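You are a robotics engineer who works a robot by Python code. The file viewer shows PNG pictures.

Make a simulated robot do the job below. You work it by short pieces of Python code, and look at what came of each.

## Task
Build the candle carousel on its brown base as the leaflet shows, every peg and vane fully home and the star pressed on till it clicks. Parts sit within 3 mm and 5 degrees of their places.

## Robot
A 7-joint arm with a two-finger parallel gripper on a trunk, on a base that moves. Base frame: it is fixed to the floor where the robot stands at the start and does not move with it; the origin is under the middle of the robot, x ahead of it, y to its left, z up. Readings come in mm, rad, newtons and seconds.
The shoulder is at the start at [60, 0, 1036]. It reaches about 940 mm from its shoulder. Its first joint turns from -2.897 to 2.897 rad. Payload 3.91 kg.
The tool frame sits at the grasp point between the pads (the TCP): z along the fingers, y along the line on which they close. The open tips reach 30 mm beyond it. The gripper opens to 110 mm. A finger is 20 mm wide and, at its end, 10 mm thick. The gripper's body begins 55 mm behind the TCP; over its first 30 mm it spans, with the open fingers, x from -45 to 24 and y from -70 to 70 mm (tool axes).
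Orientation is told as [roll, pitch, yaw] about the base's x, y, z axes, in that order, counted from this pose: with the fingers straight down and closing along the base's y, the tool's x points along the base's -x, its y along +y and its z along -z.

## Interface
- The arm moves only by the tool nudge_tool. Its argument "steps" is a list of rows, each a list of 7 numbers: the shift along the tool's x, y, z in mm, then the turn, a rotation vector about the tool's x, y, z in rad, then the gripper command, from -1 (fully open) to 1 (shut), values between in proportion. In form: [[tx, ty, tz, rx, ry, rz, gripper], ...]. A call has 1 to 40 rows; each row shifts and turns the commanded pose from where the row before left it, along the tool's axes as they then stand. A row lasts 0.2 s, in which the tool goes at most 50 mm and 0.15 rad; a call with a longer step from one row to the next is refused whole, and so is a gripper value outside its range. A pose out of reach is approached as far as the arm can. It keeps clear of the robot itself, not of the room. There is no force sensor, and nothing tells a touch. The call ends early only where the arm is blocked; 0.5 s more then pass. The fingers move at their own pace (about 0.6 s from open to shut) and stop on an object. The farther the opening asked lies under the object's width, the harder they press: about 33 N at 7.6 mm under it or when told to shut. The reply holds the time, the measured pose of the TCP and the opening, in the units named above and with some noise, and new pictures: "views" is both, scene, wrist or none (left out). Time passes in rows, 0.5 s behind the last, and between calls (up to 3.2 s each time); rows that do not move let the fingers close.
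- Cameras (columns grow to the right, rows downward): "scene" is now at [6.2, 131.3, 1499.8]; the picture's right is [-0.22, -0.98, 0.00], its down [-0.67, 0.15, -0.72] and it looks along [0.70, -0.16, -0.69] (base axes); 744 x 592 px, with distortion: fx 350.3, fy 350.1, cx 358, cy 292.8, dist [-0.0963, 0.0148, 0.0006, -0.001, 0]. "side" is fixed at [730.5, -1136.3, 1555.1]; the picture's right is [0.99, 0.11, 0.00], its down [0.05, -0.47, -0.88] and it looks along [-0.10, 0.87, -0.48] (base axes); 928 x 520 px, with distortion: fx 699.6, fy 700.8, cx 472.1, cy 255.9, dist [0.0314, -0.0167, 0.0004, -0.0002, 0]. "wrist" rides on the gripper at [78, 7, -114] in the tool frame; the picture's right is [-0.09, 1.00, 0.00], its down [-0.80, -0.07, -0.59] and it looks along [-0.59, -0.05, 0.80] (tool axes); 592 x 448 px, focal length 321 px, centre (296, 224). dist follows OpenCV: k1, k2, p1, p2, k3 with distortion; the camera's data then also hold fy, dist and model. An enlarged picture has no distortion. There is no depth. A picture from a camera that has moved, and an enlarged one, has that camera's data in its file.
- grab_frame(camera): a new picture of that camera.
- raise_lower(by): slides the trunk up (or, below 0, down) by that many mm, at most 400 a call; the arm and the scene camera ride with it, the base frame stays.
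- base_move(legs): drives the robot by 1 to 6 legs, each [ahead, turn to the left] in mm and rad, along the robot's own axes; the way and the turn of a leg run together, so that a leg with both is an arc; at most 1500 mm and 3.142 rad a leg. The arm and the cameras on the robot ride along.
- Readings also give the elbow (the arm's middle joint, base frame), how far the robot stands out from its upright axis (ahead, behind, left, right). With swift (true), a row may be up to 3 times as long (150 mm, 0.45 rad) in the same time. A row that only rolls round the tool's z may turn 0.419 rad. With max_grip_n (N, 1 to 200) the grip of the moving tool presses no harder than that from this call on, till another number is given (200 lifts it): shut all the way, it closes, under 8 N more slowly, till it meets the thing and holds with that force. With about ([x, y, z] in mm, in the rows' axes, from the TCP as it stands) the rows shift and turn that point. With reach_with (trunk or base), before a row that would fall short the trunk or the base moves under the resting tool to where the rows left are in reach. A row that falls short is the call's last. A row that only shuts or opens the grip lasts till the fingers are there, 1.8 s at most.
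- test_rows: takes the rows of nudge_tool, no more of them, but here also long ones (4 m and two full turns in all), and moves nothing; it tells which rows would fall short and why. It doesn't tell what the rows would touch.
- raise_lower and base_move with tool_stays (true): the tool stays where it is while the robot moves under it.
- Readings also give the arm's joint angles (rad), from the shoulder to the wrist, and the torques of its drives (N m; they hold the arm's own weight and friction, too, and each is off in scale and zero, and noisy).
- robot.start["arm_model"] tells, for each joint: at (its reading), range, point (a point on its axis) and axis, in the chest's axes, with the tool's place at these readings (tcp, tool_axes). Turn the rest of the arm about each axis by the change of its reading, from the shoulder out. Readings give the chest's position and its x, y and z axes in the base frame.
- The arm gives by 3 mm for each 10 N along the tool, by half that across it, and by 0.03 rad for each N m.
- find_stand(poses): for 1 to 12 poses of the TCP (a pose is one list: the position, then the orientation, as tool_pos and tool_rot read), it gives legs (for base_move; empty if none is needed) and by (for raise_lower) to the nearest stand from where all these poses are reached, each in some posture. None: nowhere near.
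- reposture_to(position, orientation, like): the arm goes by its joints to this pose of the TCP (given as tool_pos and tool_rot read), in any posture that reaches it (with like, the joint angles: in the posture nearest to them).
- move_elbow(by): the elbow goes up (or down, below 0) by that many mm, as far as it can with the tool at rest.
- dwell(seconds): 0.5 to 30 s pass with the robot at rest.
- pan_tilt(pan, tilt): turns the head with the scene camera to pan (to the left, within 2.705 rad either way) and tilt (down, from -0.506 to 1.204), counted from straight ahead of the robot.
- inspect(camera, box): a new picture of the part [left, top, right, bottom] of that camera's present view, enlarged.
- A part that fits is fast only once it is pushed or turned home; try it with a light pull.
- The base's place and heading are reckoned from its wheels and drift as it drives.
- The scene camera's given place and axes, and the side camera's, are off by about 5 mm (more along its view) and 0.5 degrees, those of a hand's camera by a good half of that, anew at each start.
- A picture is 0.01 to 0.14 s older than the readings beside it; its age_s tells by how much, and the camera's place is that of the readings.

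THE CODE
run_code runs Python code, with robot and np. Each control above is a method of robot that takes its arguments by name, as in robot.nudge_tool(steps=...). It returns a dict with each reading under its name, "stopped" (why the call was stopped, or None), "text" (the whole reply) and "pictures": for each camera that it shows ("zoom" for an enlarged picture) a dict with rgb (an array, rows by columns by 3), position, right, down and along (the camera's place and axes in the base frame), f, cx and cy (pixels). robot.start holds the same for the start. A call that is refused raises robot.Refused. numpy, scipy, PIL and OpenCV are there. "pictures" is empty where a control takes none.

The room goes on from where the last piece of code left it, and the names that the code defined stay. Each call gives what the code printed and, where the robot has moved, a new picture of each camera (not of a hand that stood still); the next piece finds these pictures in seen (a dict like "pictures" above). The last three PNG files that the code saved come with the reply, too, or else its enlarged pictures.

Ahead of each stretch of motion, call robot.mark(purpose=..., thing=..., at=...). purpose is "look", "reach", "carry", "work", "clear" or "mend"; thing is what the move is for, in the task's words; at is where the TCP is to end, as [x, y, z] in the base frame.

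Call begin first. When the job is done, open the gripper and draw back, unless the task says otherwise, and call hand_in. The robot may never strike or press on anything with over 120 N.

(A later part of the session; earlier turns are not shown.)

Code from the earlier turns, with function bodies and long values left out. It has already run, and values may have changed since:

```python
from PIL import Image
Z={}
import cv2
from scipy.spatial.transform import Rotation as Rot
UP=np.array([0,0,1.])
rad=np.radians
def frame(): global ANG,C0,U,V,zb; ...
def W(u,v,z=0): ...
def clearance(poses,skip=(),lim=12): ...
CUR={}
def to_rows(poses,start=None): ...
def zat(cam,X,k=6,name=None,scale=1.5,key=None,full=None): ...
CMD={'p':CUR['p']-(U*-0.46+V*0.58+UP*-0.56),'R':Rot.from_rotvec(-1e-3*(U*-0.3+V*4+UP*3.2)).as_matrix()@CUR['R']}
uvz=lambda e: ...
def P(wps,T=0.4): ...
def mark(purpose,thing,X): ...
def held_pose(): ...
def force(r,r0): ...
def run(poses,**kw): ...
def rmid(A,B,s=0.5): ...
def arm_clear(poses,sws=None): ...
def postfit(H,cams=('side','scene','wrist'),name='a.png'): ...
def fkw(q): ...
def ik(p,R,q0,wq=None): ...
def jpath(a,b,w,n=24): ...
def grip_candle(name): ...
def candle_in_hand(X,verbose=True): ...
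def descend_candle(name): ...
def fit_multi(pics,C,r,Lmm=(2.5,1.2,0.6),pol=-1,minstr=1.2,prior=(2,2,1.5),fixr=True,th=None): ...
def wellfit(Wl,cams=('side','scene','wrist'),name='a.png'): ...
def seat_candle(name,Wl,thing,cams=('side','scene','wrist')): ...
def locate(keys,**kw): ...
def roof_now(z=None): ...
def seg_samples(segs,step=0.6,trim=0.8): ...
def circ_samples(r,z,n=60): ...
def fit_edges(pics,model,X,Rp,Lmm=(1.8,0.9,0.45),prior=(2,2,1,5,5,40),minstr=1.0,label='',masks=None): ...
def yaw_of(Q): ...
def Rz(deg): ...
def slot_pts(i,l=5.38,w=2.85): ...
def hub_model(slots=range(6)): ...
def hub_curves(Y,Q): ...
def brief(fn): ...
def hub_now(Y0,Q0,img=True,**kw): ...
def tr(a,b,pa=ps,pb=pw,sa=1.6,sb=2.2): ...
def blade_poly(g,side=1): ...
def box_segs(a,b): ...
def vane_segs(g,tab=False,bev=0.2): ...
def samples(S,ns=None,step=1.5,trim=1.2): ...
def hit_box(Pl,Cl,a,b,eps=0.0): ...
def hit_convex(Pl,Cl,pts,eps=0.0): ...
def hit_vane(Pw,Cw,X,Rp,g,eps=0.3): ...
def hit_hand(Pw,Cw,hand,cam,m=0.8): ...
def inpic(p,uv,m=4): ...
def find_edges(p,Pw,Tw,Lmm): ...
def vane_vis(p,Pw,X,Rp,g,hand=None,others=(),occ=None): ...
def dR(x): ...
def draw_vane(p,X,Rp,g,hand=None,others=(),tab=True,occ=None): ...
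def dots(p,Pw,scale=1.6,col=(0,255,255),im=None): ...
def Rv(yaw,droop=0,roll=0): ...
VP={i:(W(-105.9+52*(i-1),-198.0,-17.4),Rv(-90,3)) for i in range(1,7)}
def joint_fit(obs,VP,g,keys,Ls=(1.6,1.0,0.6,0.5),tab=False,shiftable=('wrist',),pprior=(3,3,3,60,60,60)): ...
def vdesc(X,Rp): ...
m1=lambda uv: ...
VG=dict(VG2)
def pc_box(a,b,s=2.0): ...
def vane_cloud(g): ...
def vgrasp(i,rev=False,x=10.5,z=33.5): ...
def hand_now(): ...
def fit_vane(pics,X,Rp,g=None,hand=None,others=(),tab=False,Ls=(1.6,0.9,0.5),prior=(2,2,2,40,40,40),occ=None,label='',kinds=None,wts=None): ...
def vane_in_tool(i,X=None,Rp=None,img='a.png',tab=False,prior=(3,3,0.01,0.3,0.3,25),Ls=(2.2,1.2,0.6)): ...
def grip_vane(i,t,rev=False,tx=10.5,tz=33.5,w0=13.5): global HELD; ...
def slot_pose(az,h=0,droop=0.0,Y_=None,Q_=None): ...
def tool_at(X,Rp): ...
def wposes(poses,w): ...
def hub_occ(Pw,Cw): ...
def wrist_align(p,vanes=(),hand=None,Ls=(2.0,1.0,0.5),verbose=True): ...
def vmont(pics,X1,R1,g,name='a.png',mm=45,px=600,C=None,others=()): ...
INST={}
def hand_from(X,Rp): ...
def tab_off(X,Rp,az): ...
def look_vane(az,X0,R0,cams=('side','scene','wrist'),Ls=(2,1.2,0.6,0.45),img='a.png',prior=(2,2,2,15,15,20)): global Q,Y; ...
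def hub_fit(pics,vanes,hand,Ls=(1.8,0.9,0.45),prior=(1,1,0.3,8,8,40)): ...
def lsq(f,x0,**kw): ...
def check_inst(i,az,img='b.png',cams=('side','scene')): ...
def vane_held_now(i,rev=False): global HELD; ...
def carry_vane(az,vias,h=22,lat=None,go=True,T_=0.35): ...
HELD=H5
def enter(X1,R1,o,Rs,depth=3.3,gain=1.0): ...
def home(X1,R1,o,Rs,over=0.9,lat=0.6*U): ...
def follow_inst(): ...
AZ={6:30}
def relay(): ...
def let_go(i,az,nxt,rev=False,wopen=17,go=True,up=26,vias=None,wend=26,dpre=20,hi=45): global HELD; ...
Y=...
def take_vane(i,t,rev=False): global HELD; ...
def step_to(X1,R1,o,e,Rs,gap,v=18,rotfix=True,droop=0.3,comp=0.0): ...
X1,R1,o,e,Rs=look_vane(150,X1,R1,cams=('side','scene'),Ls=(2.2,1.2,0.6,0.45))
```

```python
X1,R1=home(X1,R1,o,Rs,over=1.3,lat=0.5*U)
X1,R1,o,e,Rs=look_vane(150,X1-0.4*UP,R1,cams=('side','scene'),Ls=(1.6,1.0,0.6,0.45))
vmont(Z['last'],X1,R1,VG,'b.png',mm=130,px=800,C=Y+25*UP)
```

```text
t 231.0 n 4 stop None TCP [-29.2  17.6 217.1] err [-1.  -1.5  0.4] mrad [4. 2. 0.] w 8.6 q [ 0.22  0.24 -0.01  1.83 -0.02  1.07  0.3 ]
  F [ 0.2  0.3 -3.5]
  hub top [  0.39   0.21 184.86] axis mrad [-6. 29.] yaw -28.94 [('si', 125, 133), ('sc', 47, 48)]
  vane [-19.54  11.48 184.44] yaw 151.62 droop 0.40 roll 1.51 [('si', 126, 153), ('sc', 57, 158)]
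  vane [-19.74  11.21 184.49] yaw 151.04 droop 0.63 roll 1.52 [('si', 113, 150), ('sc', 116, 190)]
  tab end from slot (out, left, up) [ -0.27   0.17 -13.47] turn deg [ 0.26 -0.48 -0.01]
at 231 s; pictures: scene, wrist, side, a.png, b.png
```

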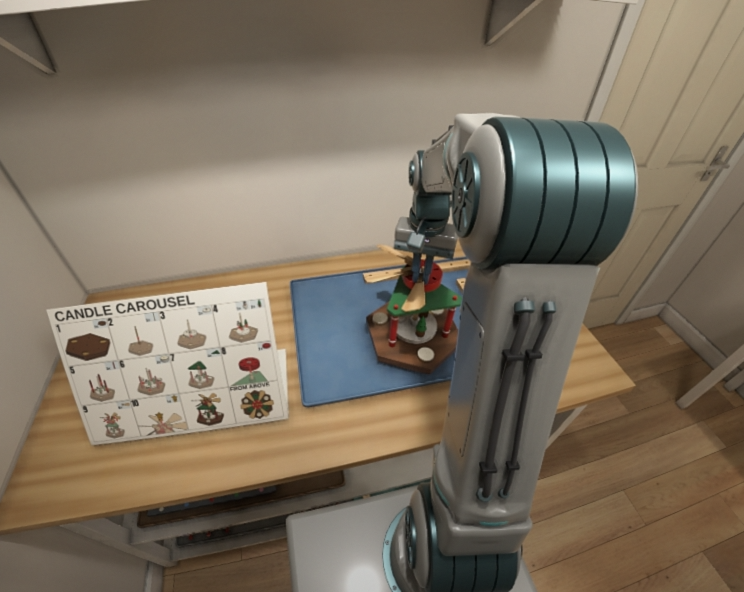

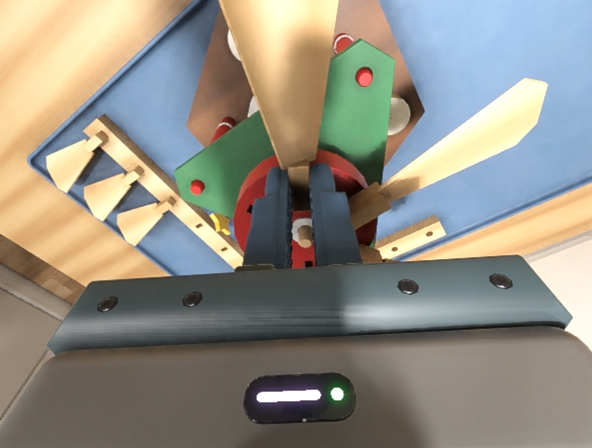

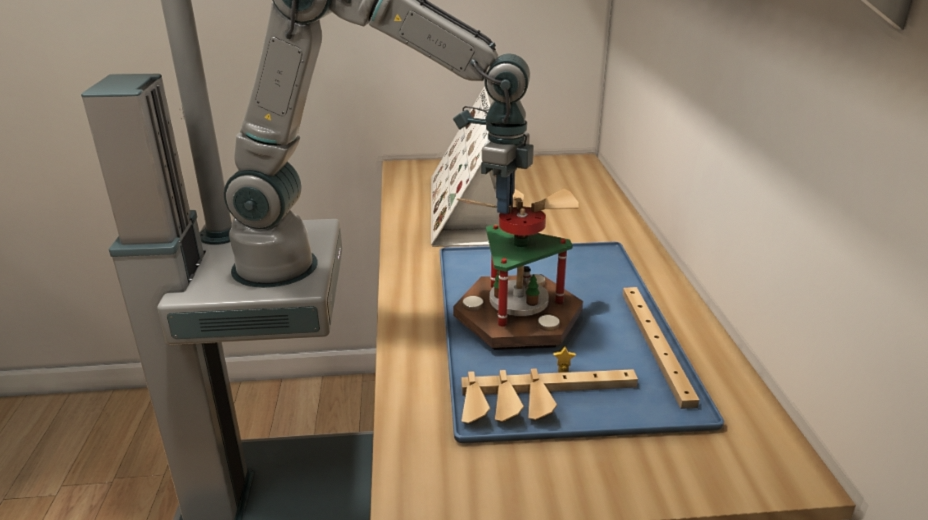

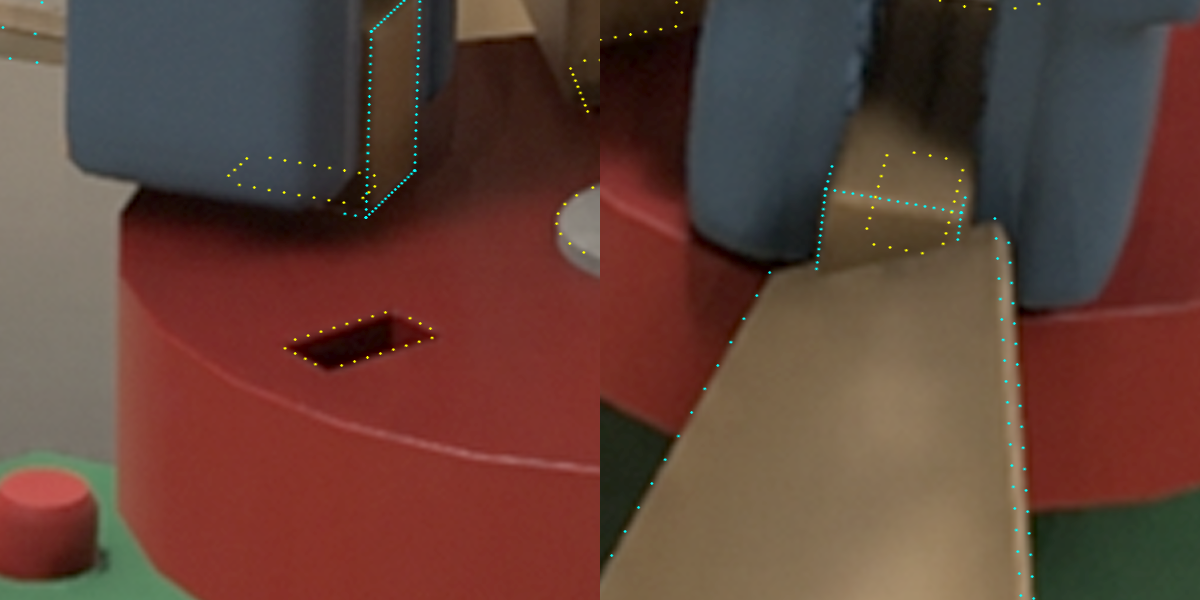

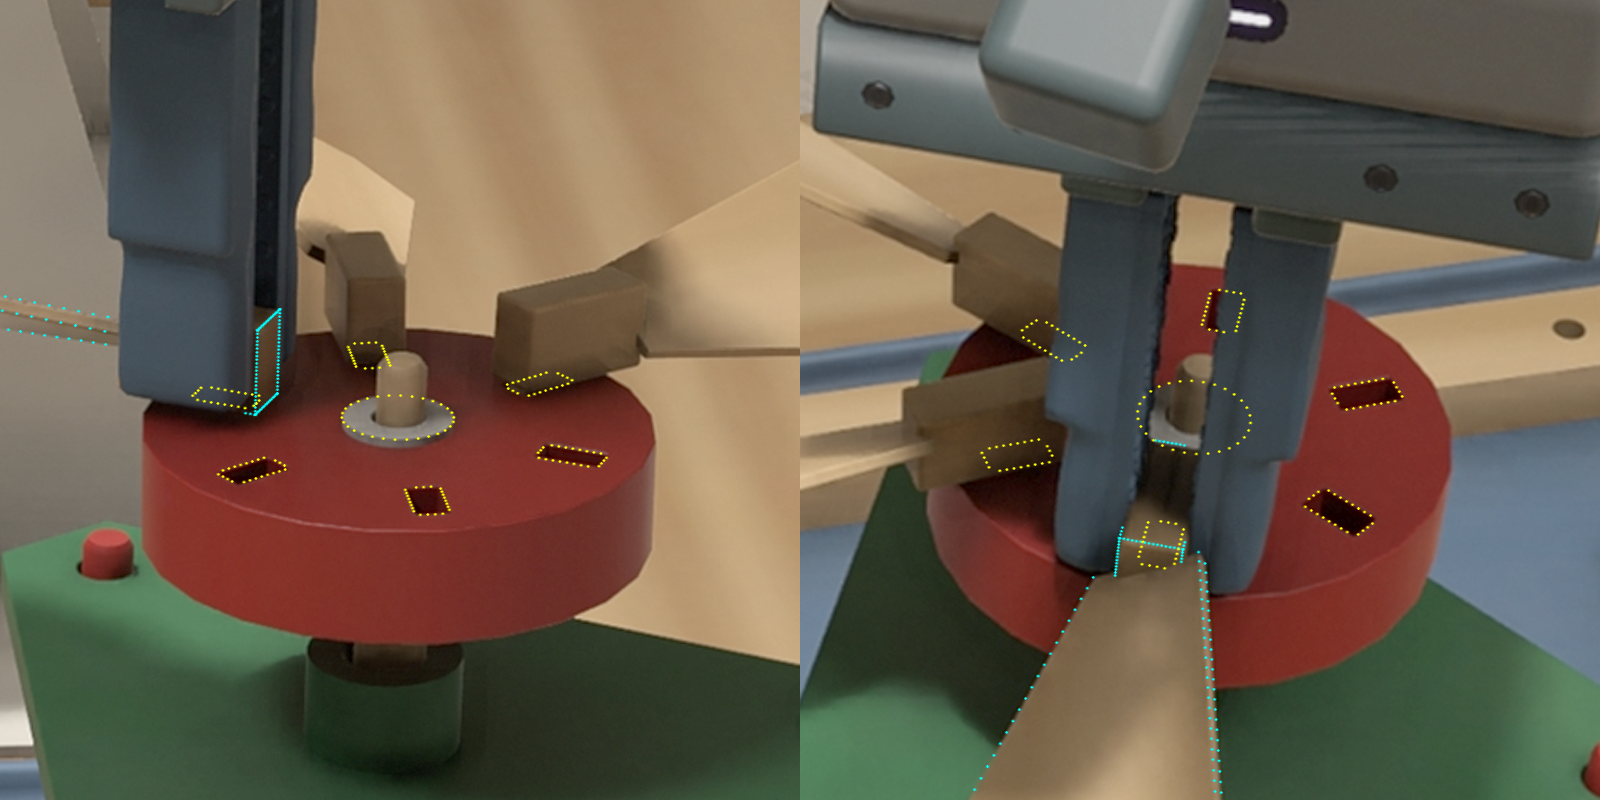

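```python
follow_inst()
for i,az,fn in[(6,30,'a.png'),(5,90,'b.png')]:
    check_inst(i,az,img=None);X_,R_=INST[i]
    pics=[zat(c,X_+35*R_[:,0],6) for c in('side','scene')]
    vmont(pics,X_,R_,VG,fn,mm=55,px=750,C=X_+12*R_[:,0]+3*UP)
follow_inst()
```

```text
set vane 6 [ 20.76  12.74 185.94] yaw 31.21 droop 3.76 roll -2.23 [('si', 215, 296), ('sc', 101, 149)]
  tab end [ -0.19   0.07 -12.65] turn [-0.64  3.21  0.28]
  set vane 5 [ -0.19  24.2  185.51] yaw 90.95 droop 4.97 roll 0.20 [('si', 113, 179), ('sc', 191, 268)]
  tab end [ -0.16   0.25 -12.62] turn [ 0.55  3.32 -0.09]
at 231 s; pictures: a.png, b.png
```

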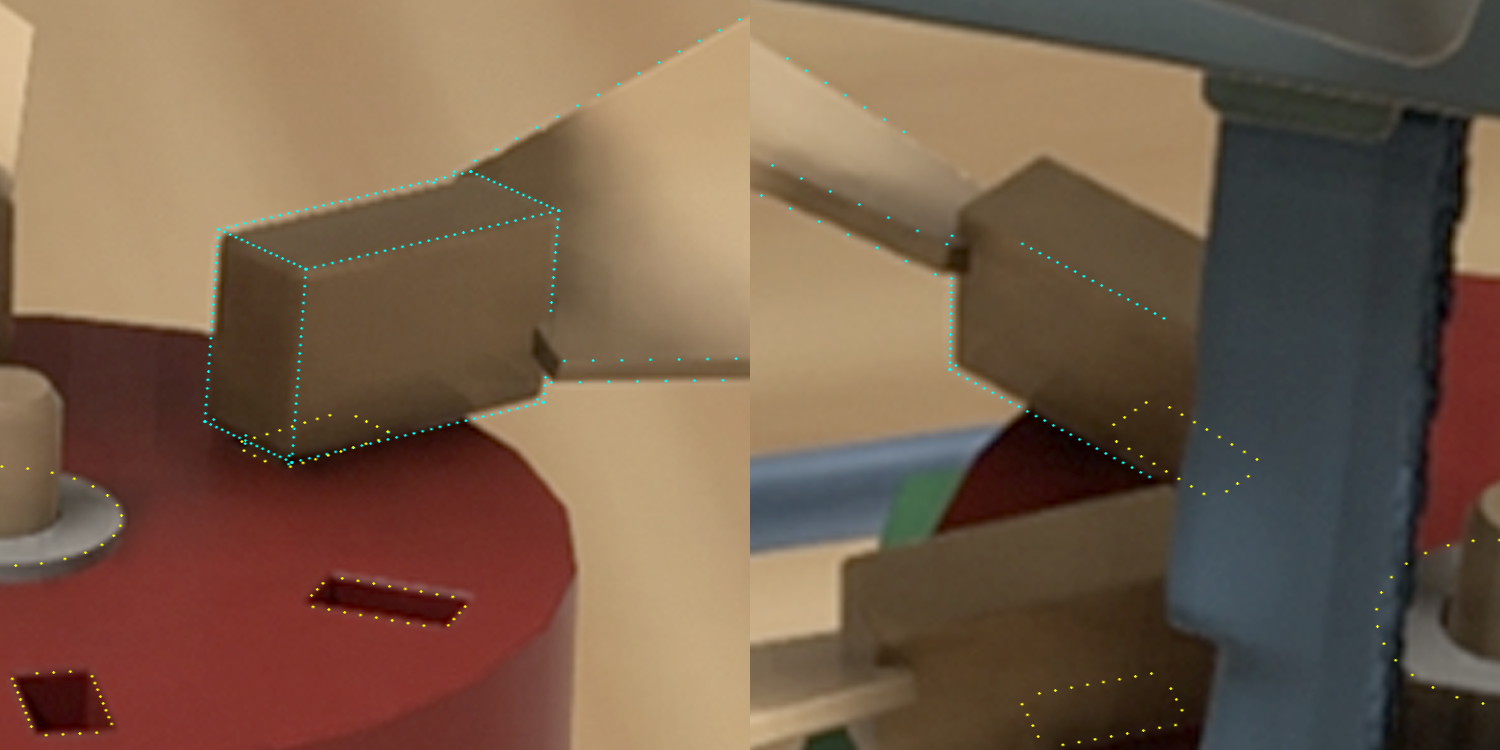

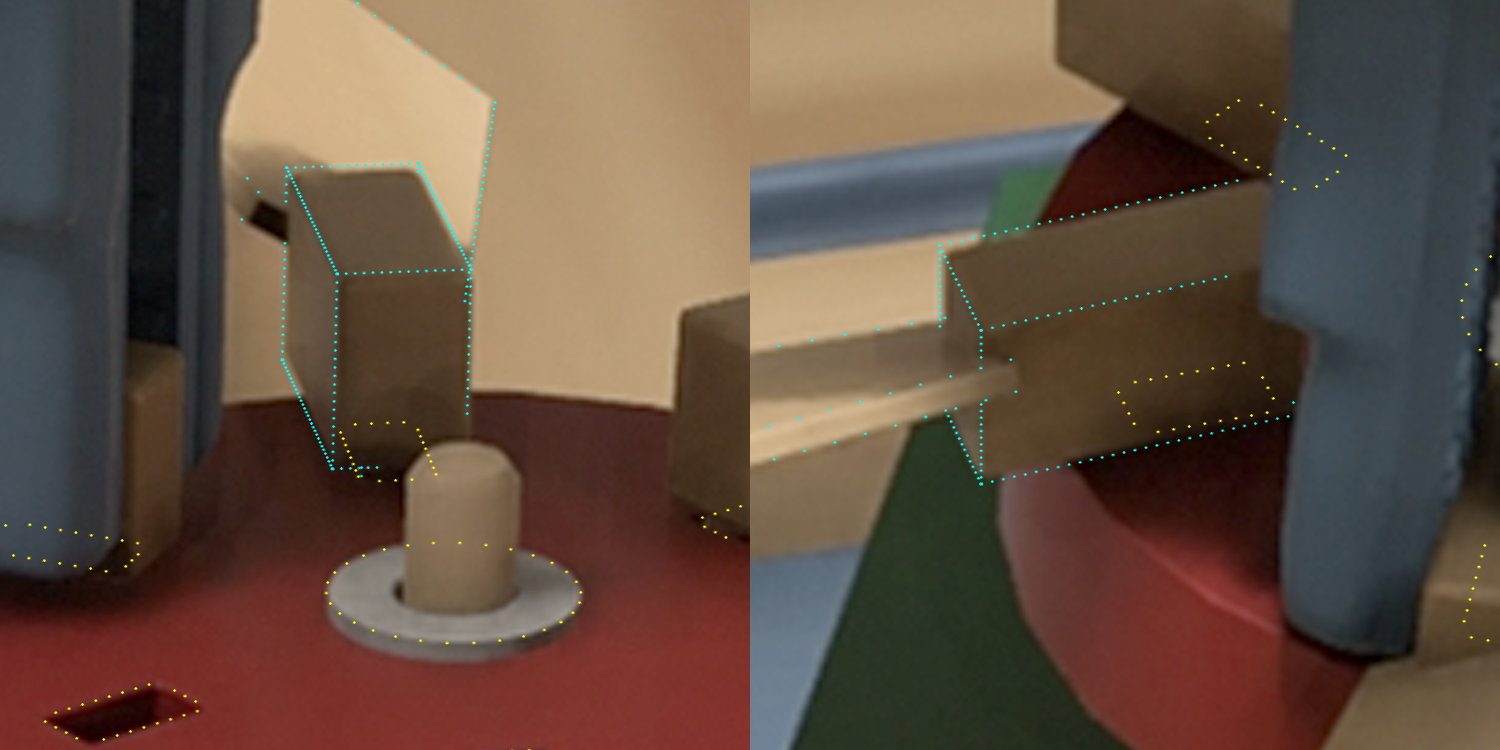

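```python
def follow_inst():
    for k in INST: INST[k]=VP[k]=(lambda X_,R_:(X_+R_[:,0]*0.6,R_))(*slot_pose(AZ[k],1.2,3.2))
r=let_go(4,150,3,vias=lambda p0,Rc,pre,Rg:[(W(-22,-50,250),rmid(Rc,Rg,0.4),22,200),(W(-5,-185,215),Rg,26,220)])
if r:
    t,X1,R1=vane_in_tool(3)
```

```text
{'hub/tip': (3.0, 0), 'vane4/tip': (2.3, 0), 'vane5/tip': (5.6, 1)} (114.6, 16, 30) every row is in reach 17
t 232.9 n 4 stop None TCP [-27.9   4.8 244.6] err [-1.   0.1  0.3] mrad [ 6. -2. -0.] w 17.9 q [ 0.24  0.23 -0.03  1.76 -0.01  1.15  0.35]
t 236.0 n 14 stop None TCP [  -3.9 -211.7   33.7] err [-2.  -0.3 -1.8] mrad [2. 1. 1.] w 26.1 q [ 0.49  0.78 -0.22  1.52  0.26  0.9   0.77]
  wrist [  -3.13 -198.54  -17.4 ] yaw -90.26 droop 2.90 roll 0.01 [('wr', 110, 201)]
  origin in tool [10.47  0.78 51.75]
at 236 s; pictures: scene, wrist, side, a.png
```

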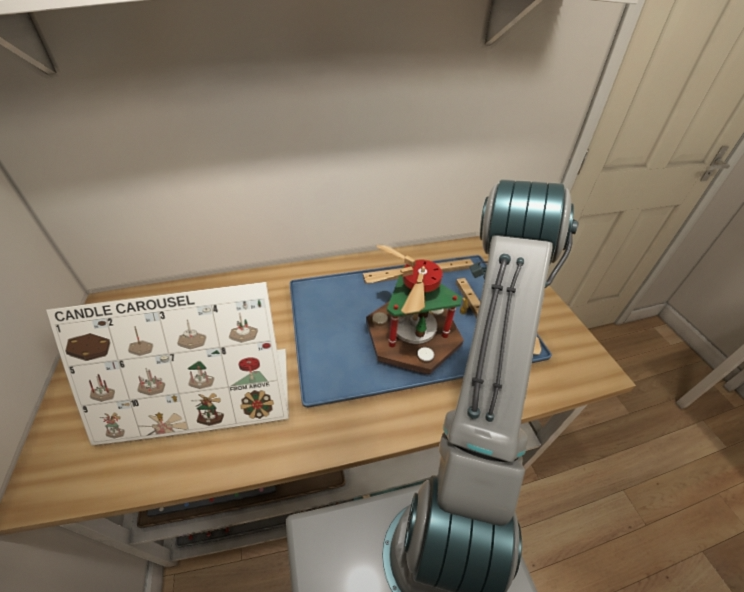

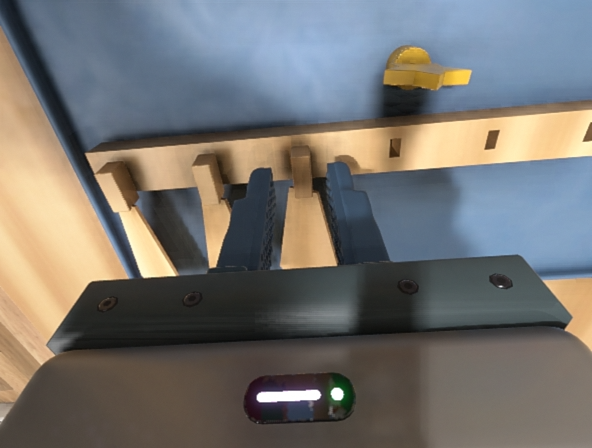

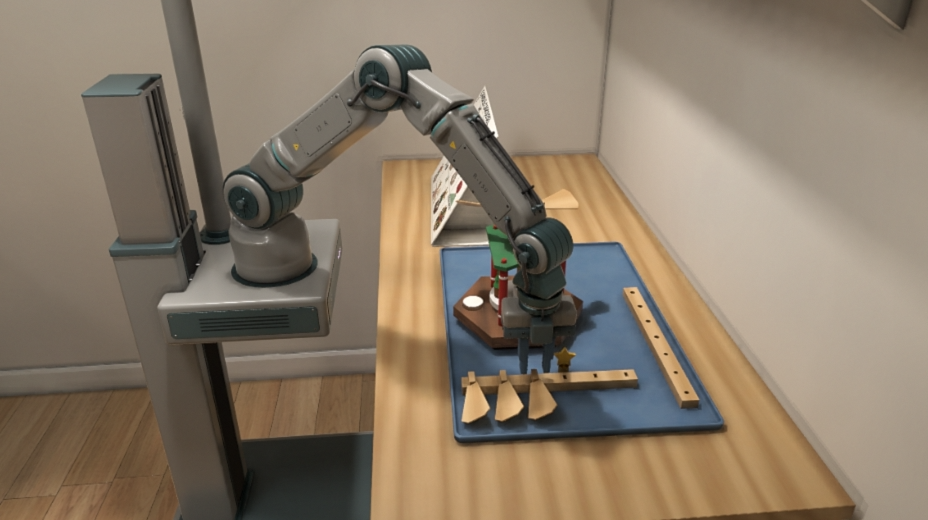

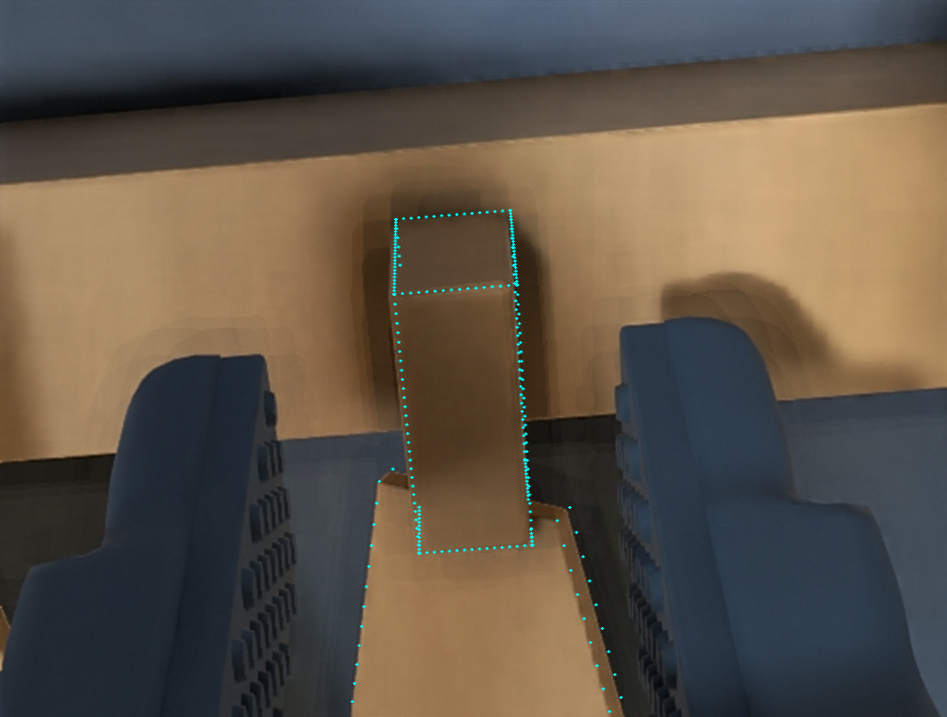

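```python
Z['w8_star']=zat('wrist',W(56.8,-167,-8),4)
def take_vane(i,t,rev=False):
    global HELD
    tx=-10.5 if rev else 10.5
    d=CMD['R']@(t-np.array([tx,0,33.8]))+(CUR['p']-CMD['p'])*np.array([0.5,0.5,1]);assert np.linalg.norm(d-CMD['R'][:,2]*20)<5
    r=run(P([(CMD['p']+d,None,17,45)],T=0.25))
    t,X1,R1=vane_in_tool(i,img=None)
    assert abs(t[1])<2.5 and abs(t[0]-tx)<1.9 and 32<t[2]<35.8,t
    r0=CUR['r'];p1=CMD['p']+CMD['R'][:,1]*t[1]*0.8
    r=run([(p1,CMD['R'],13.5),(p1,CMD['R'],0)]);print('  F',force(r,r0))
    HELD=('vane%d'%i,np.array([t[0],0,t[2]]),np.diag([1.,-1,-1]) if rev else np.diag([-1.,1,-1]))
    p=zat('wrist',VP[i][0],4);Image.fromarray(np.hstack([cv2.resize(p['rgb'],(793,600)),cv2.resize(zat('side',VP[i][0],6)['rgb'],(1071,600))])).save('a.png')
    return r
r=take_vane(3,t)
Y,Q=hub_fit([zat('scene',Y+20*UP,6)],list(INST.values()),None,prior=(1,1,0.03,8,8,40));follow_inst();relay()
```

```text
t 237.3 n 4 stop None TCP [  -3.2 -209.5   14.5] err [-1.   1.1 -1.3] mrad [ 2.  1. -1.] w 17.8 q [ 0.49  0.81 -0.22  1.53  0.26  0.86  0.76]
  wrist [  -3.22 -197.42  -17.4 ] yaw -89.89 droop 2.90 roll 0.00 [('wr', 97, 179)]
  origin in tool [10.41 -0.06 32.48]
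t 238.0 n 2 stop None TCP [  -3.1 -209.5   14.3] err [-1.   1.2 -1.5] mrad [ 2.  2. -1.] w 8.7 q [ 0.49  0.81 -0.22  1.53  0.26  0.86  0.76]
  F [ 0.6 -0.4 -0.8]
  hub top [  0.2    0.74 184.86] axis mrad [-0. 29.] yaw -28.93 [('sc', 171, 171)]
at 238 s; pictures: scene, wrist, side, n.png, a.png
```

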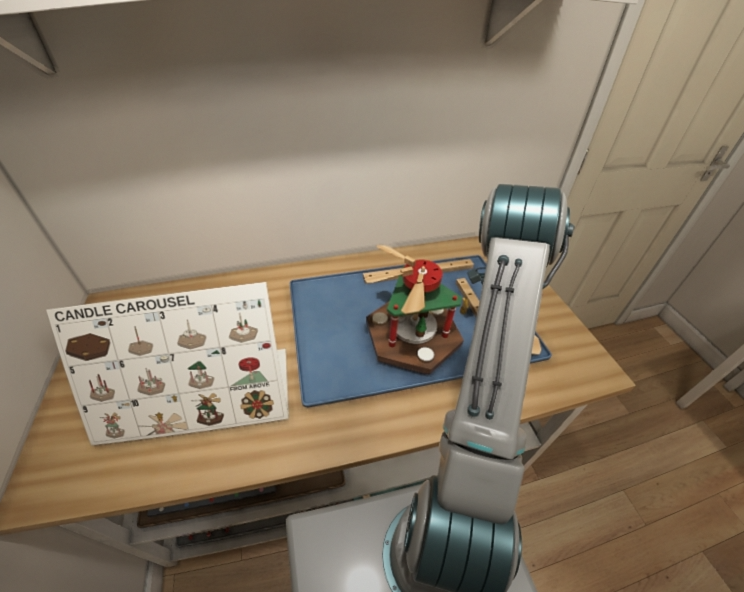

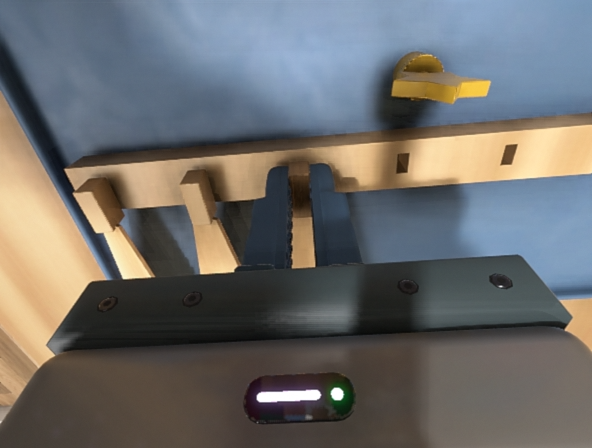

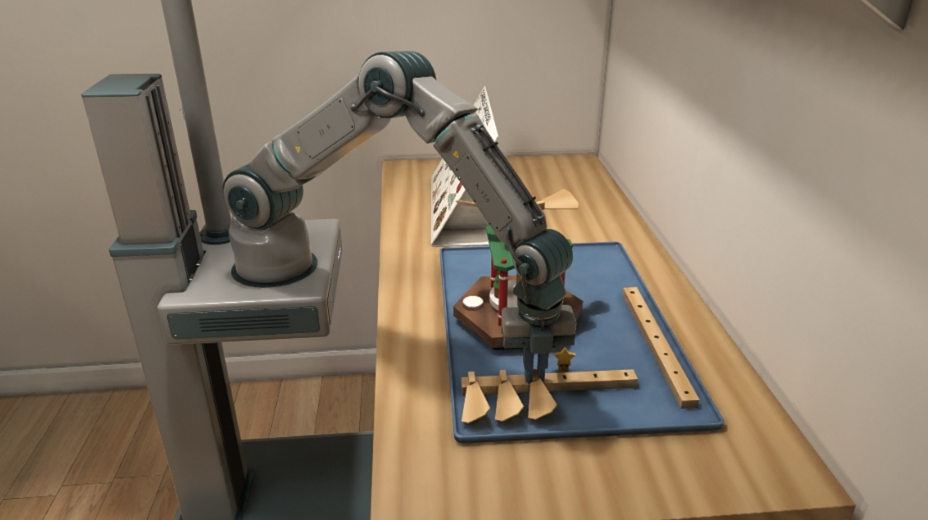

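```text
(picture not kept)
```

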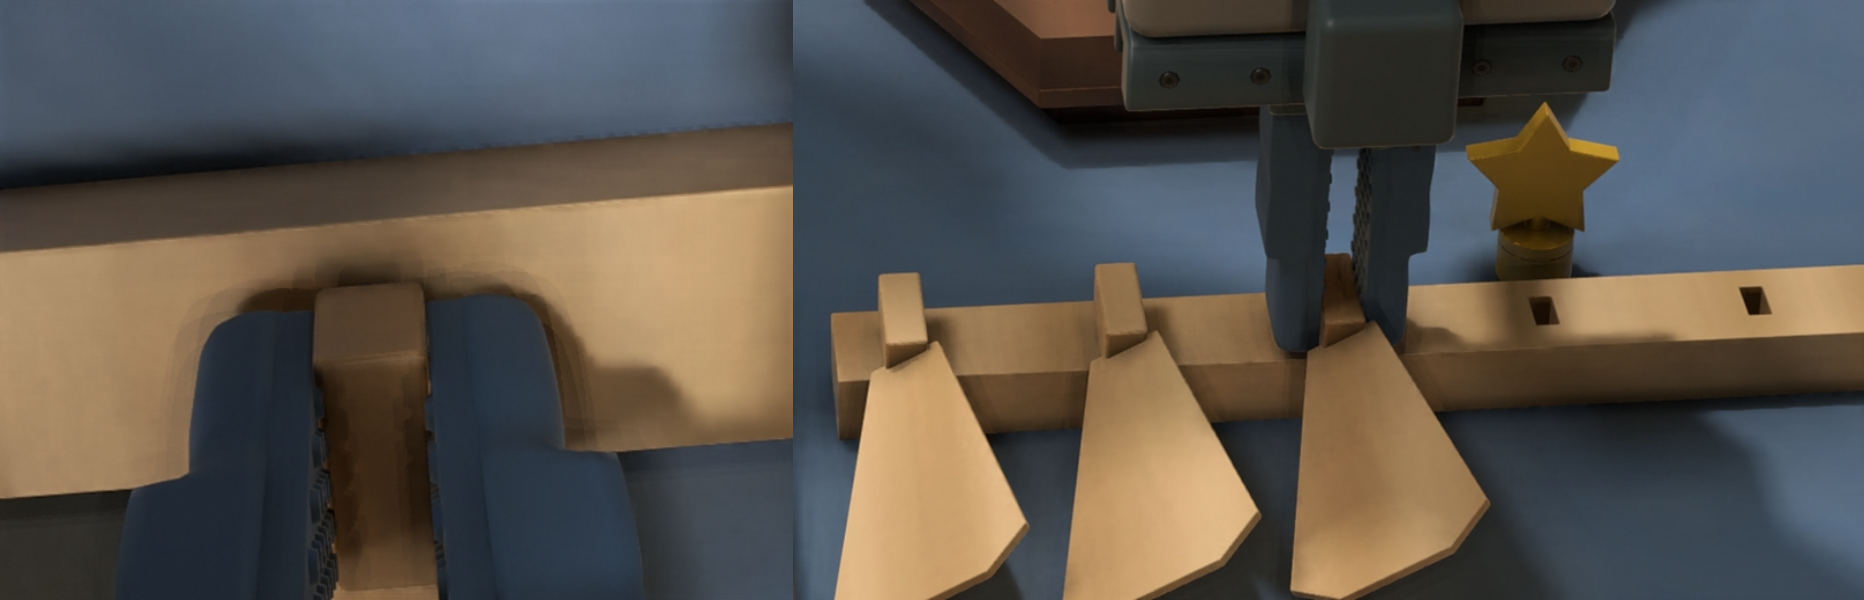

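```python
def carry_vane(az,vias,h=18,lat=None,go=True,T_=0.35,keep=0.5,droop=0.6):
    Xs,Rs=slot_pose(az,h=h);tb=Xs+Rs@np.array([6.7,0,-VG['tl']])
    Rs=Rot.from_rotvec((1-keep)*np.cross(Rs[:,2],UP)).as_matrix()@Rs@Rot.from_euler('y',rad(droop)).as_matrix();Xs=tb-Rs@np.array([6.7,0,-VG['tl']])
    pt,Rtt=tool_at(Xs,Rs);p0=CMD['p'].copy();Rc=CMD['R'].copy()
    wps=[(p0+22*UP,Rc,0,48)]+vias(p0,Rc,pt,Rtt)+[(pt,Rtt,0,55)]
    poses=P(wps,T=T_);c=clearance(wposes(poses,10),lim=12);t=robot.test_rows(steps=to_rows(poses,(CMD['p'],Rc)))['text'];ac=arm_clear(poses);print(c,ac,t,len(poses))
    ok=all(v[0]>3 or k.startswith('vrack') for k,v in c.items()) and ac[0]>8 and t.startswith('every row')
    if not(ok and go): return None
    mark('carry','a vane',pt-h*UP);return run(poses)
r=carry_vane(-30,lambda p0,Rc,pt,Rtt:[(p0+75*UP,Rc,0,160),(W(10,-165,225),rmid(Rc,Rtt,0.35),0,220),(W(27,-35,262),rmid(Rc,Rtt,0.95),0,220),(pt+15*UP,Rtt,0,130)])
if r:
    X1,R1,o,e,Rs=look_vane(-30,*held_pose(),Ls=(2.5,1.3,0.7,0.45))
```

```text
{'tray/held': (8.2, 0), 'vrack/tip': (6.8, 0), 'vrack/held': (0.7, 0), 'vane2/held': (7.5, 2), 'hub/held': (4.4, 15), 'vane6/tip': (9.5, 15)} (93.0, 0, 39) every row is in reach 16
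t 241.6 n 16 stop None TCP [ 29.8 -15.5 235.8] err [-0.7 -0.9  0.1] mrad [ 5.  2. -0.] w 8.7 q [ 0.25  0.39 -0.03  1.54  0.    1.21  0.24]
  hub top [  0.11   0.69 184.94] axis mrad [-3. 31.] yaw -28.84 [('si', 172, 186), ('sc', 144, 159)]
  wrist cam shift [0.27 0.64 0.64] 162 167
  vane [ 20.25 -10.47 204.23] yaw -28.55 droop 1.38 roll 0.31 [('si', 81, 175), ('sc', 92, 144), ('wr', 58, 92)]
  vane [ 20.26 -10.49 204.2 ] yaw -28.72 droop 1.04 roll 0.17 [('si', 111, 214), ('sc', 83, 107), ('wr', 41, 62)]
  tab end from slot (out, left, up) [-0.43 -0.15  5.04] turn deg [1.65 2.03 0.14]
at 242 s; pictures: scene, wrist, side, a.png
```

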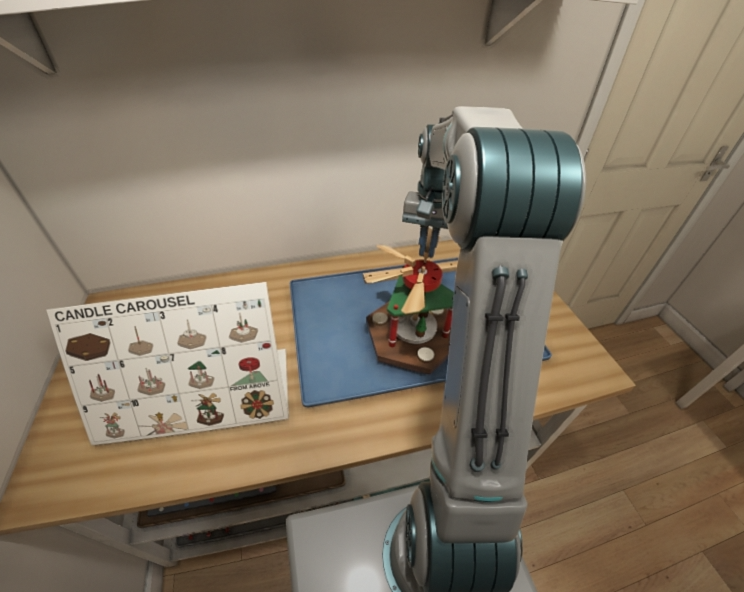

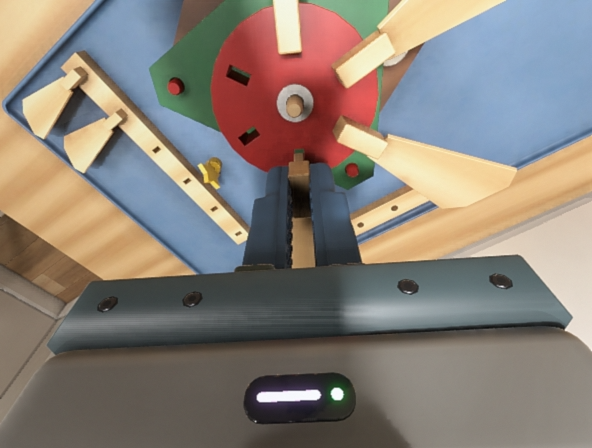

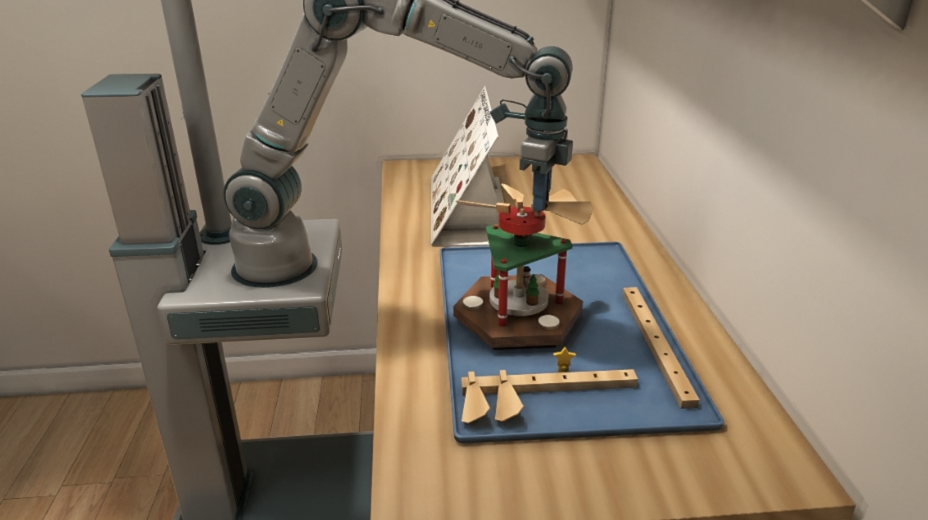

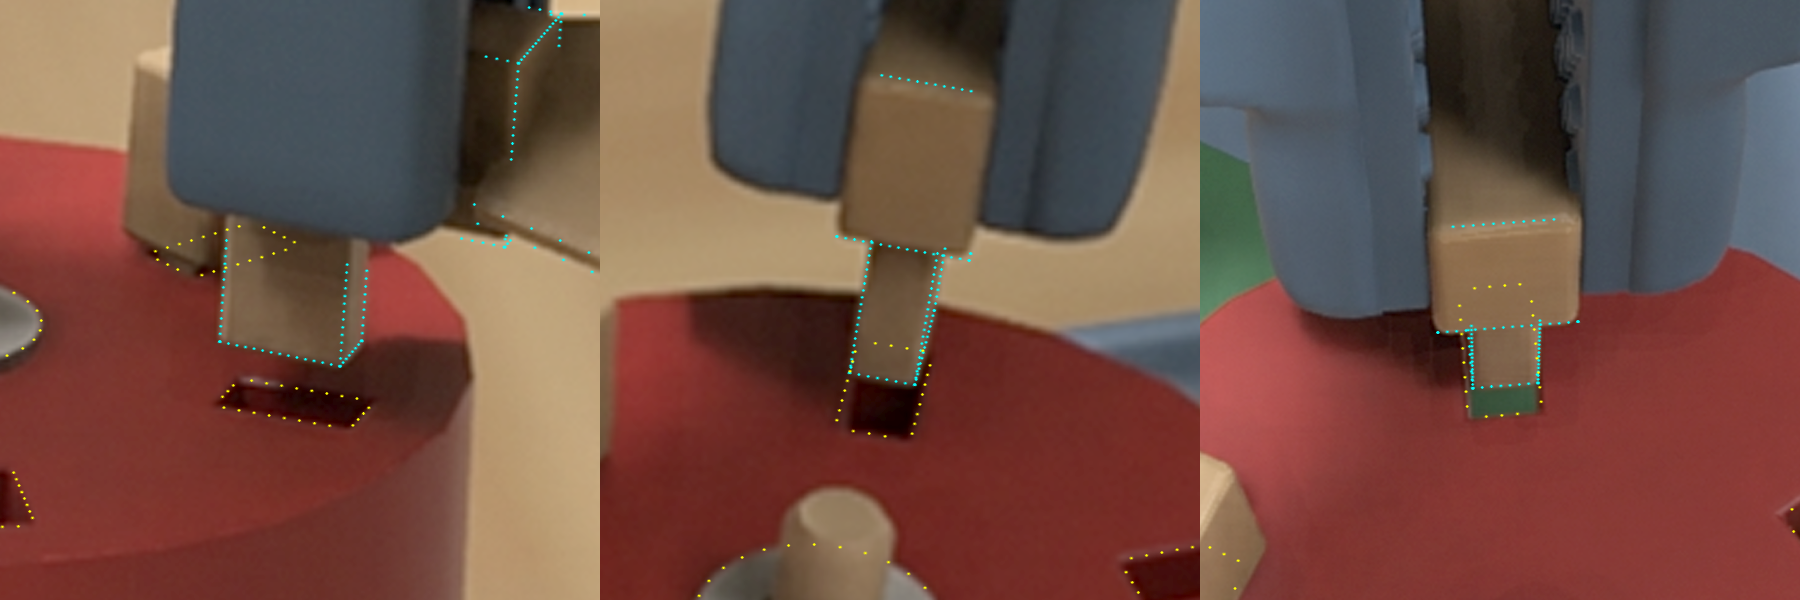

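```python
X1,R1=step_to(X1,R1,o*np.array([0.7,0.7,1]),e,Rs,1.1,v=12,rotfix=False)
X1,R1,o,e,Rs=look_vane(-30,X1,R1)
if abs(o[0])<0.45 and abs(o[1])<0.45:
    X1,R1=enter(X1,R1,o,Rs,depth=3.5,gain=0.7)
    X1,R1,o,e,Rs=look_vane(-30,X1,R1,Ls=(2.2,1.2,0.6,0.45),img='b.png')
```

```text
tracking [-0.27 -0.85  0.  ]
t 242.6 n 3 stop None TCP [ 30.1 -15.2 231.6] err [-0.6 -0.1 -0.4] mrad [ 6.  3. -2.] w 8.7 q [ 0.25  0.4  -0.03  1.55  0.    1.2   0.24]
  hub top [  0.16   0.69 184.91] axis mrad [-0. 30.] yaw -28.87 [('si', 158, 166), ('sc', 139, 154)]
  wrist cam shift [ 1.17 -0.17  0.37] 155 157
  vane [ 21.47 -11.3  199.62] yaw -28.55 droop 1.17 roll 1.51 [('si', 100, 180), ('sc', 65, 117), ('wr', 30, 62)]
  vane [ 21.39 -11.25 199.68] yaw -28.62 droop 1.19 roll 1.57 [('si', 88, 196), ('sc', 71, 107), ('wr', 30, 62)]
  tab end from slot (out, left, up) [0.76 0.18 0.6 ] turn deg [3.05 2.02 0.25]
at 243 s; pictures: scene, wrist, side, a.png
```

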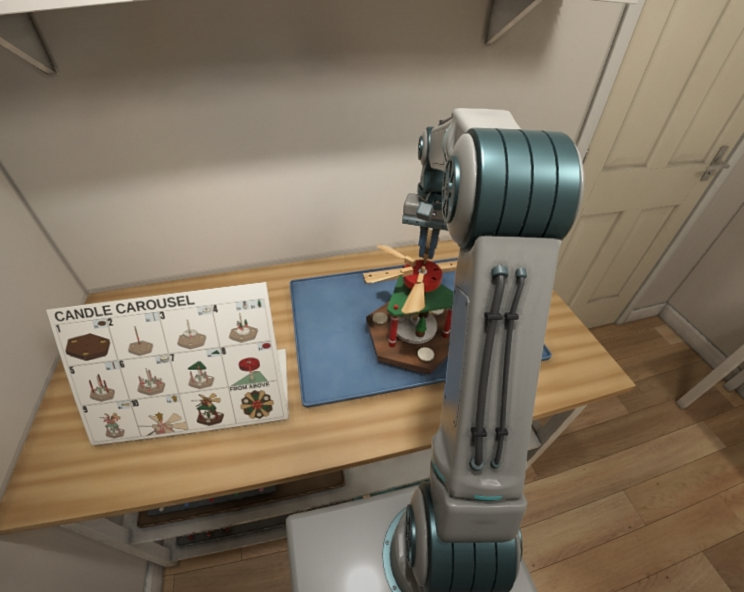

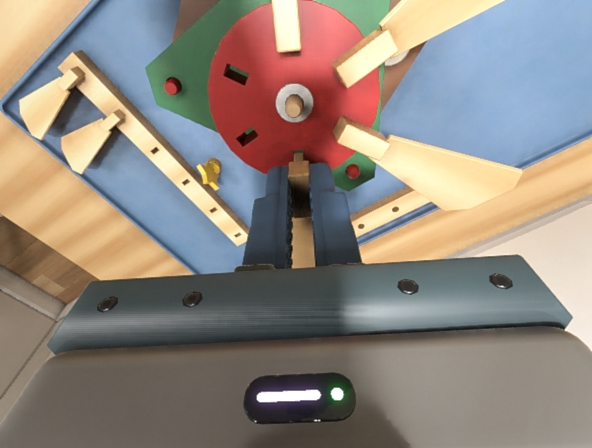

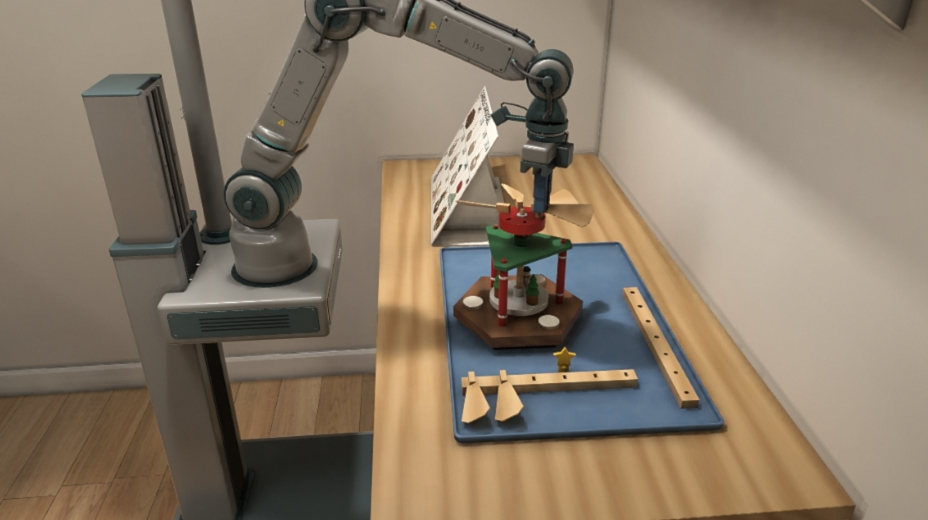

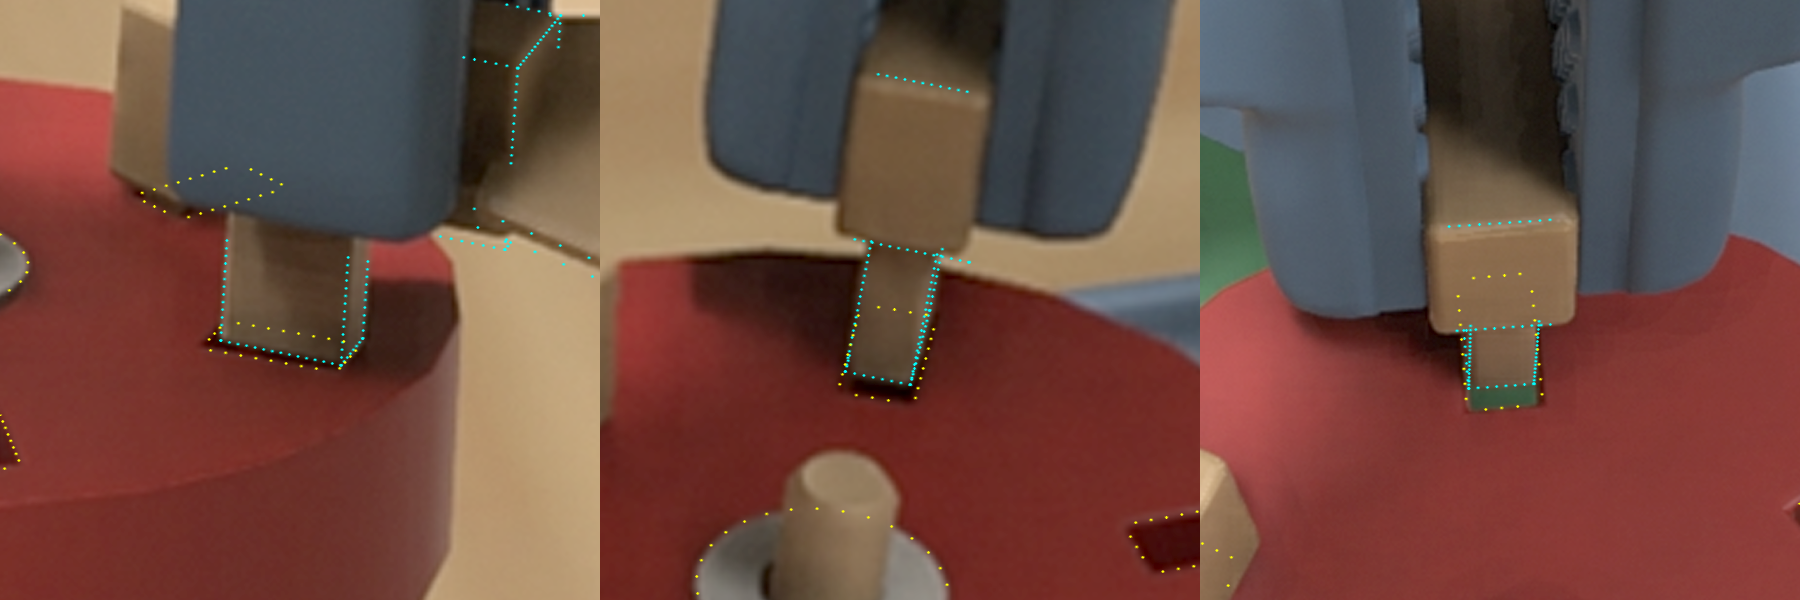

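```python
def enter(X1,R1,o,Rs,depth=3.3,gain=1.0):
    r0=CUR['r'];p0=CMD['p'].copy();d=-gain*Rs@np.array([o[0],o[1],0]);ax=Rs[:,2];R=CMD['R'];dn=o[2]+depth;a=max(0,o[2]-0.9)
    pre=[(p0+d-ax*a,R,0)] if np.linalg.norm(d)>0.3 else []
    r=run(pre+[(p0+d-ax*(a+(dn-a)*s),R,0) for s in(0.25,0.65,1)]);print('  F',force(r,r0))
    return X1+d-ax*dn,R1
R1=held_pose()[1]@Rot.from_euler('y',rad(0.6)).as_matrix()
X1,R1=enter(X1,R1,o*np.array([1,0.5,1]),Rs,depth=3.5)
X1,R1,o,e,Rs=look_vane(-30,X1,R1,Ls=(2.2,1.2,0.6,0.45),prior=(2,2,2,2,2,4))
```

```text
t 243.6 n 4 stop None TCP [ 29.7 -15.1 227.8] err [-0.2 -0.2  0.2] mrad [ 6.  1. -3.] w 8.7 q [ 0.25  0.4  -0.03  1.56  0.    1.19  0.24]
  F [ 0.6 -0.1 -2. ]
  hub top [  0.15   0.65 184.91] axis mrad [-0. 31.] yaw -28.92 [('si', 139, 147), ('sc', 138, 147)]
  wrist cam shift [ 0.65 -0.06  0.23] 154 156
  vane [ 20.55 -10.71 195.94] yaw -28.63 droop 1.48 roll 0.77 [('si', 75, 150), ('sc', 73, 118), ('wr', 38, 82)]
  vane [ 20.54 -10.85 195.86] yaw -28.50 droop 1.14 roll -0.30 [('si', 114, 193), ('sc', 49, 81), ('wr', 34, 55)]
  tab end from slot (out, left, up) [-0.23 -0.14 -3.23] turn deg [1.24 2.   0.45]
at 244 s; pictures: scene, wrist, side, a.png
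```

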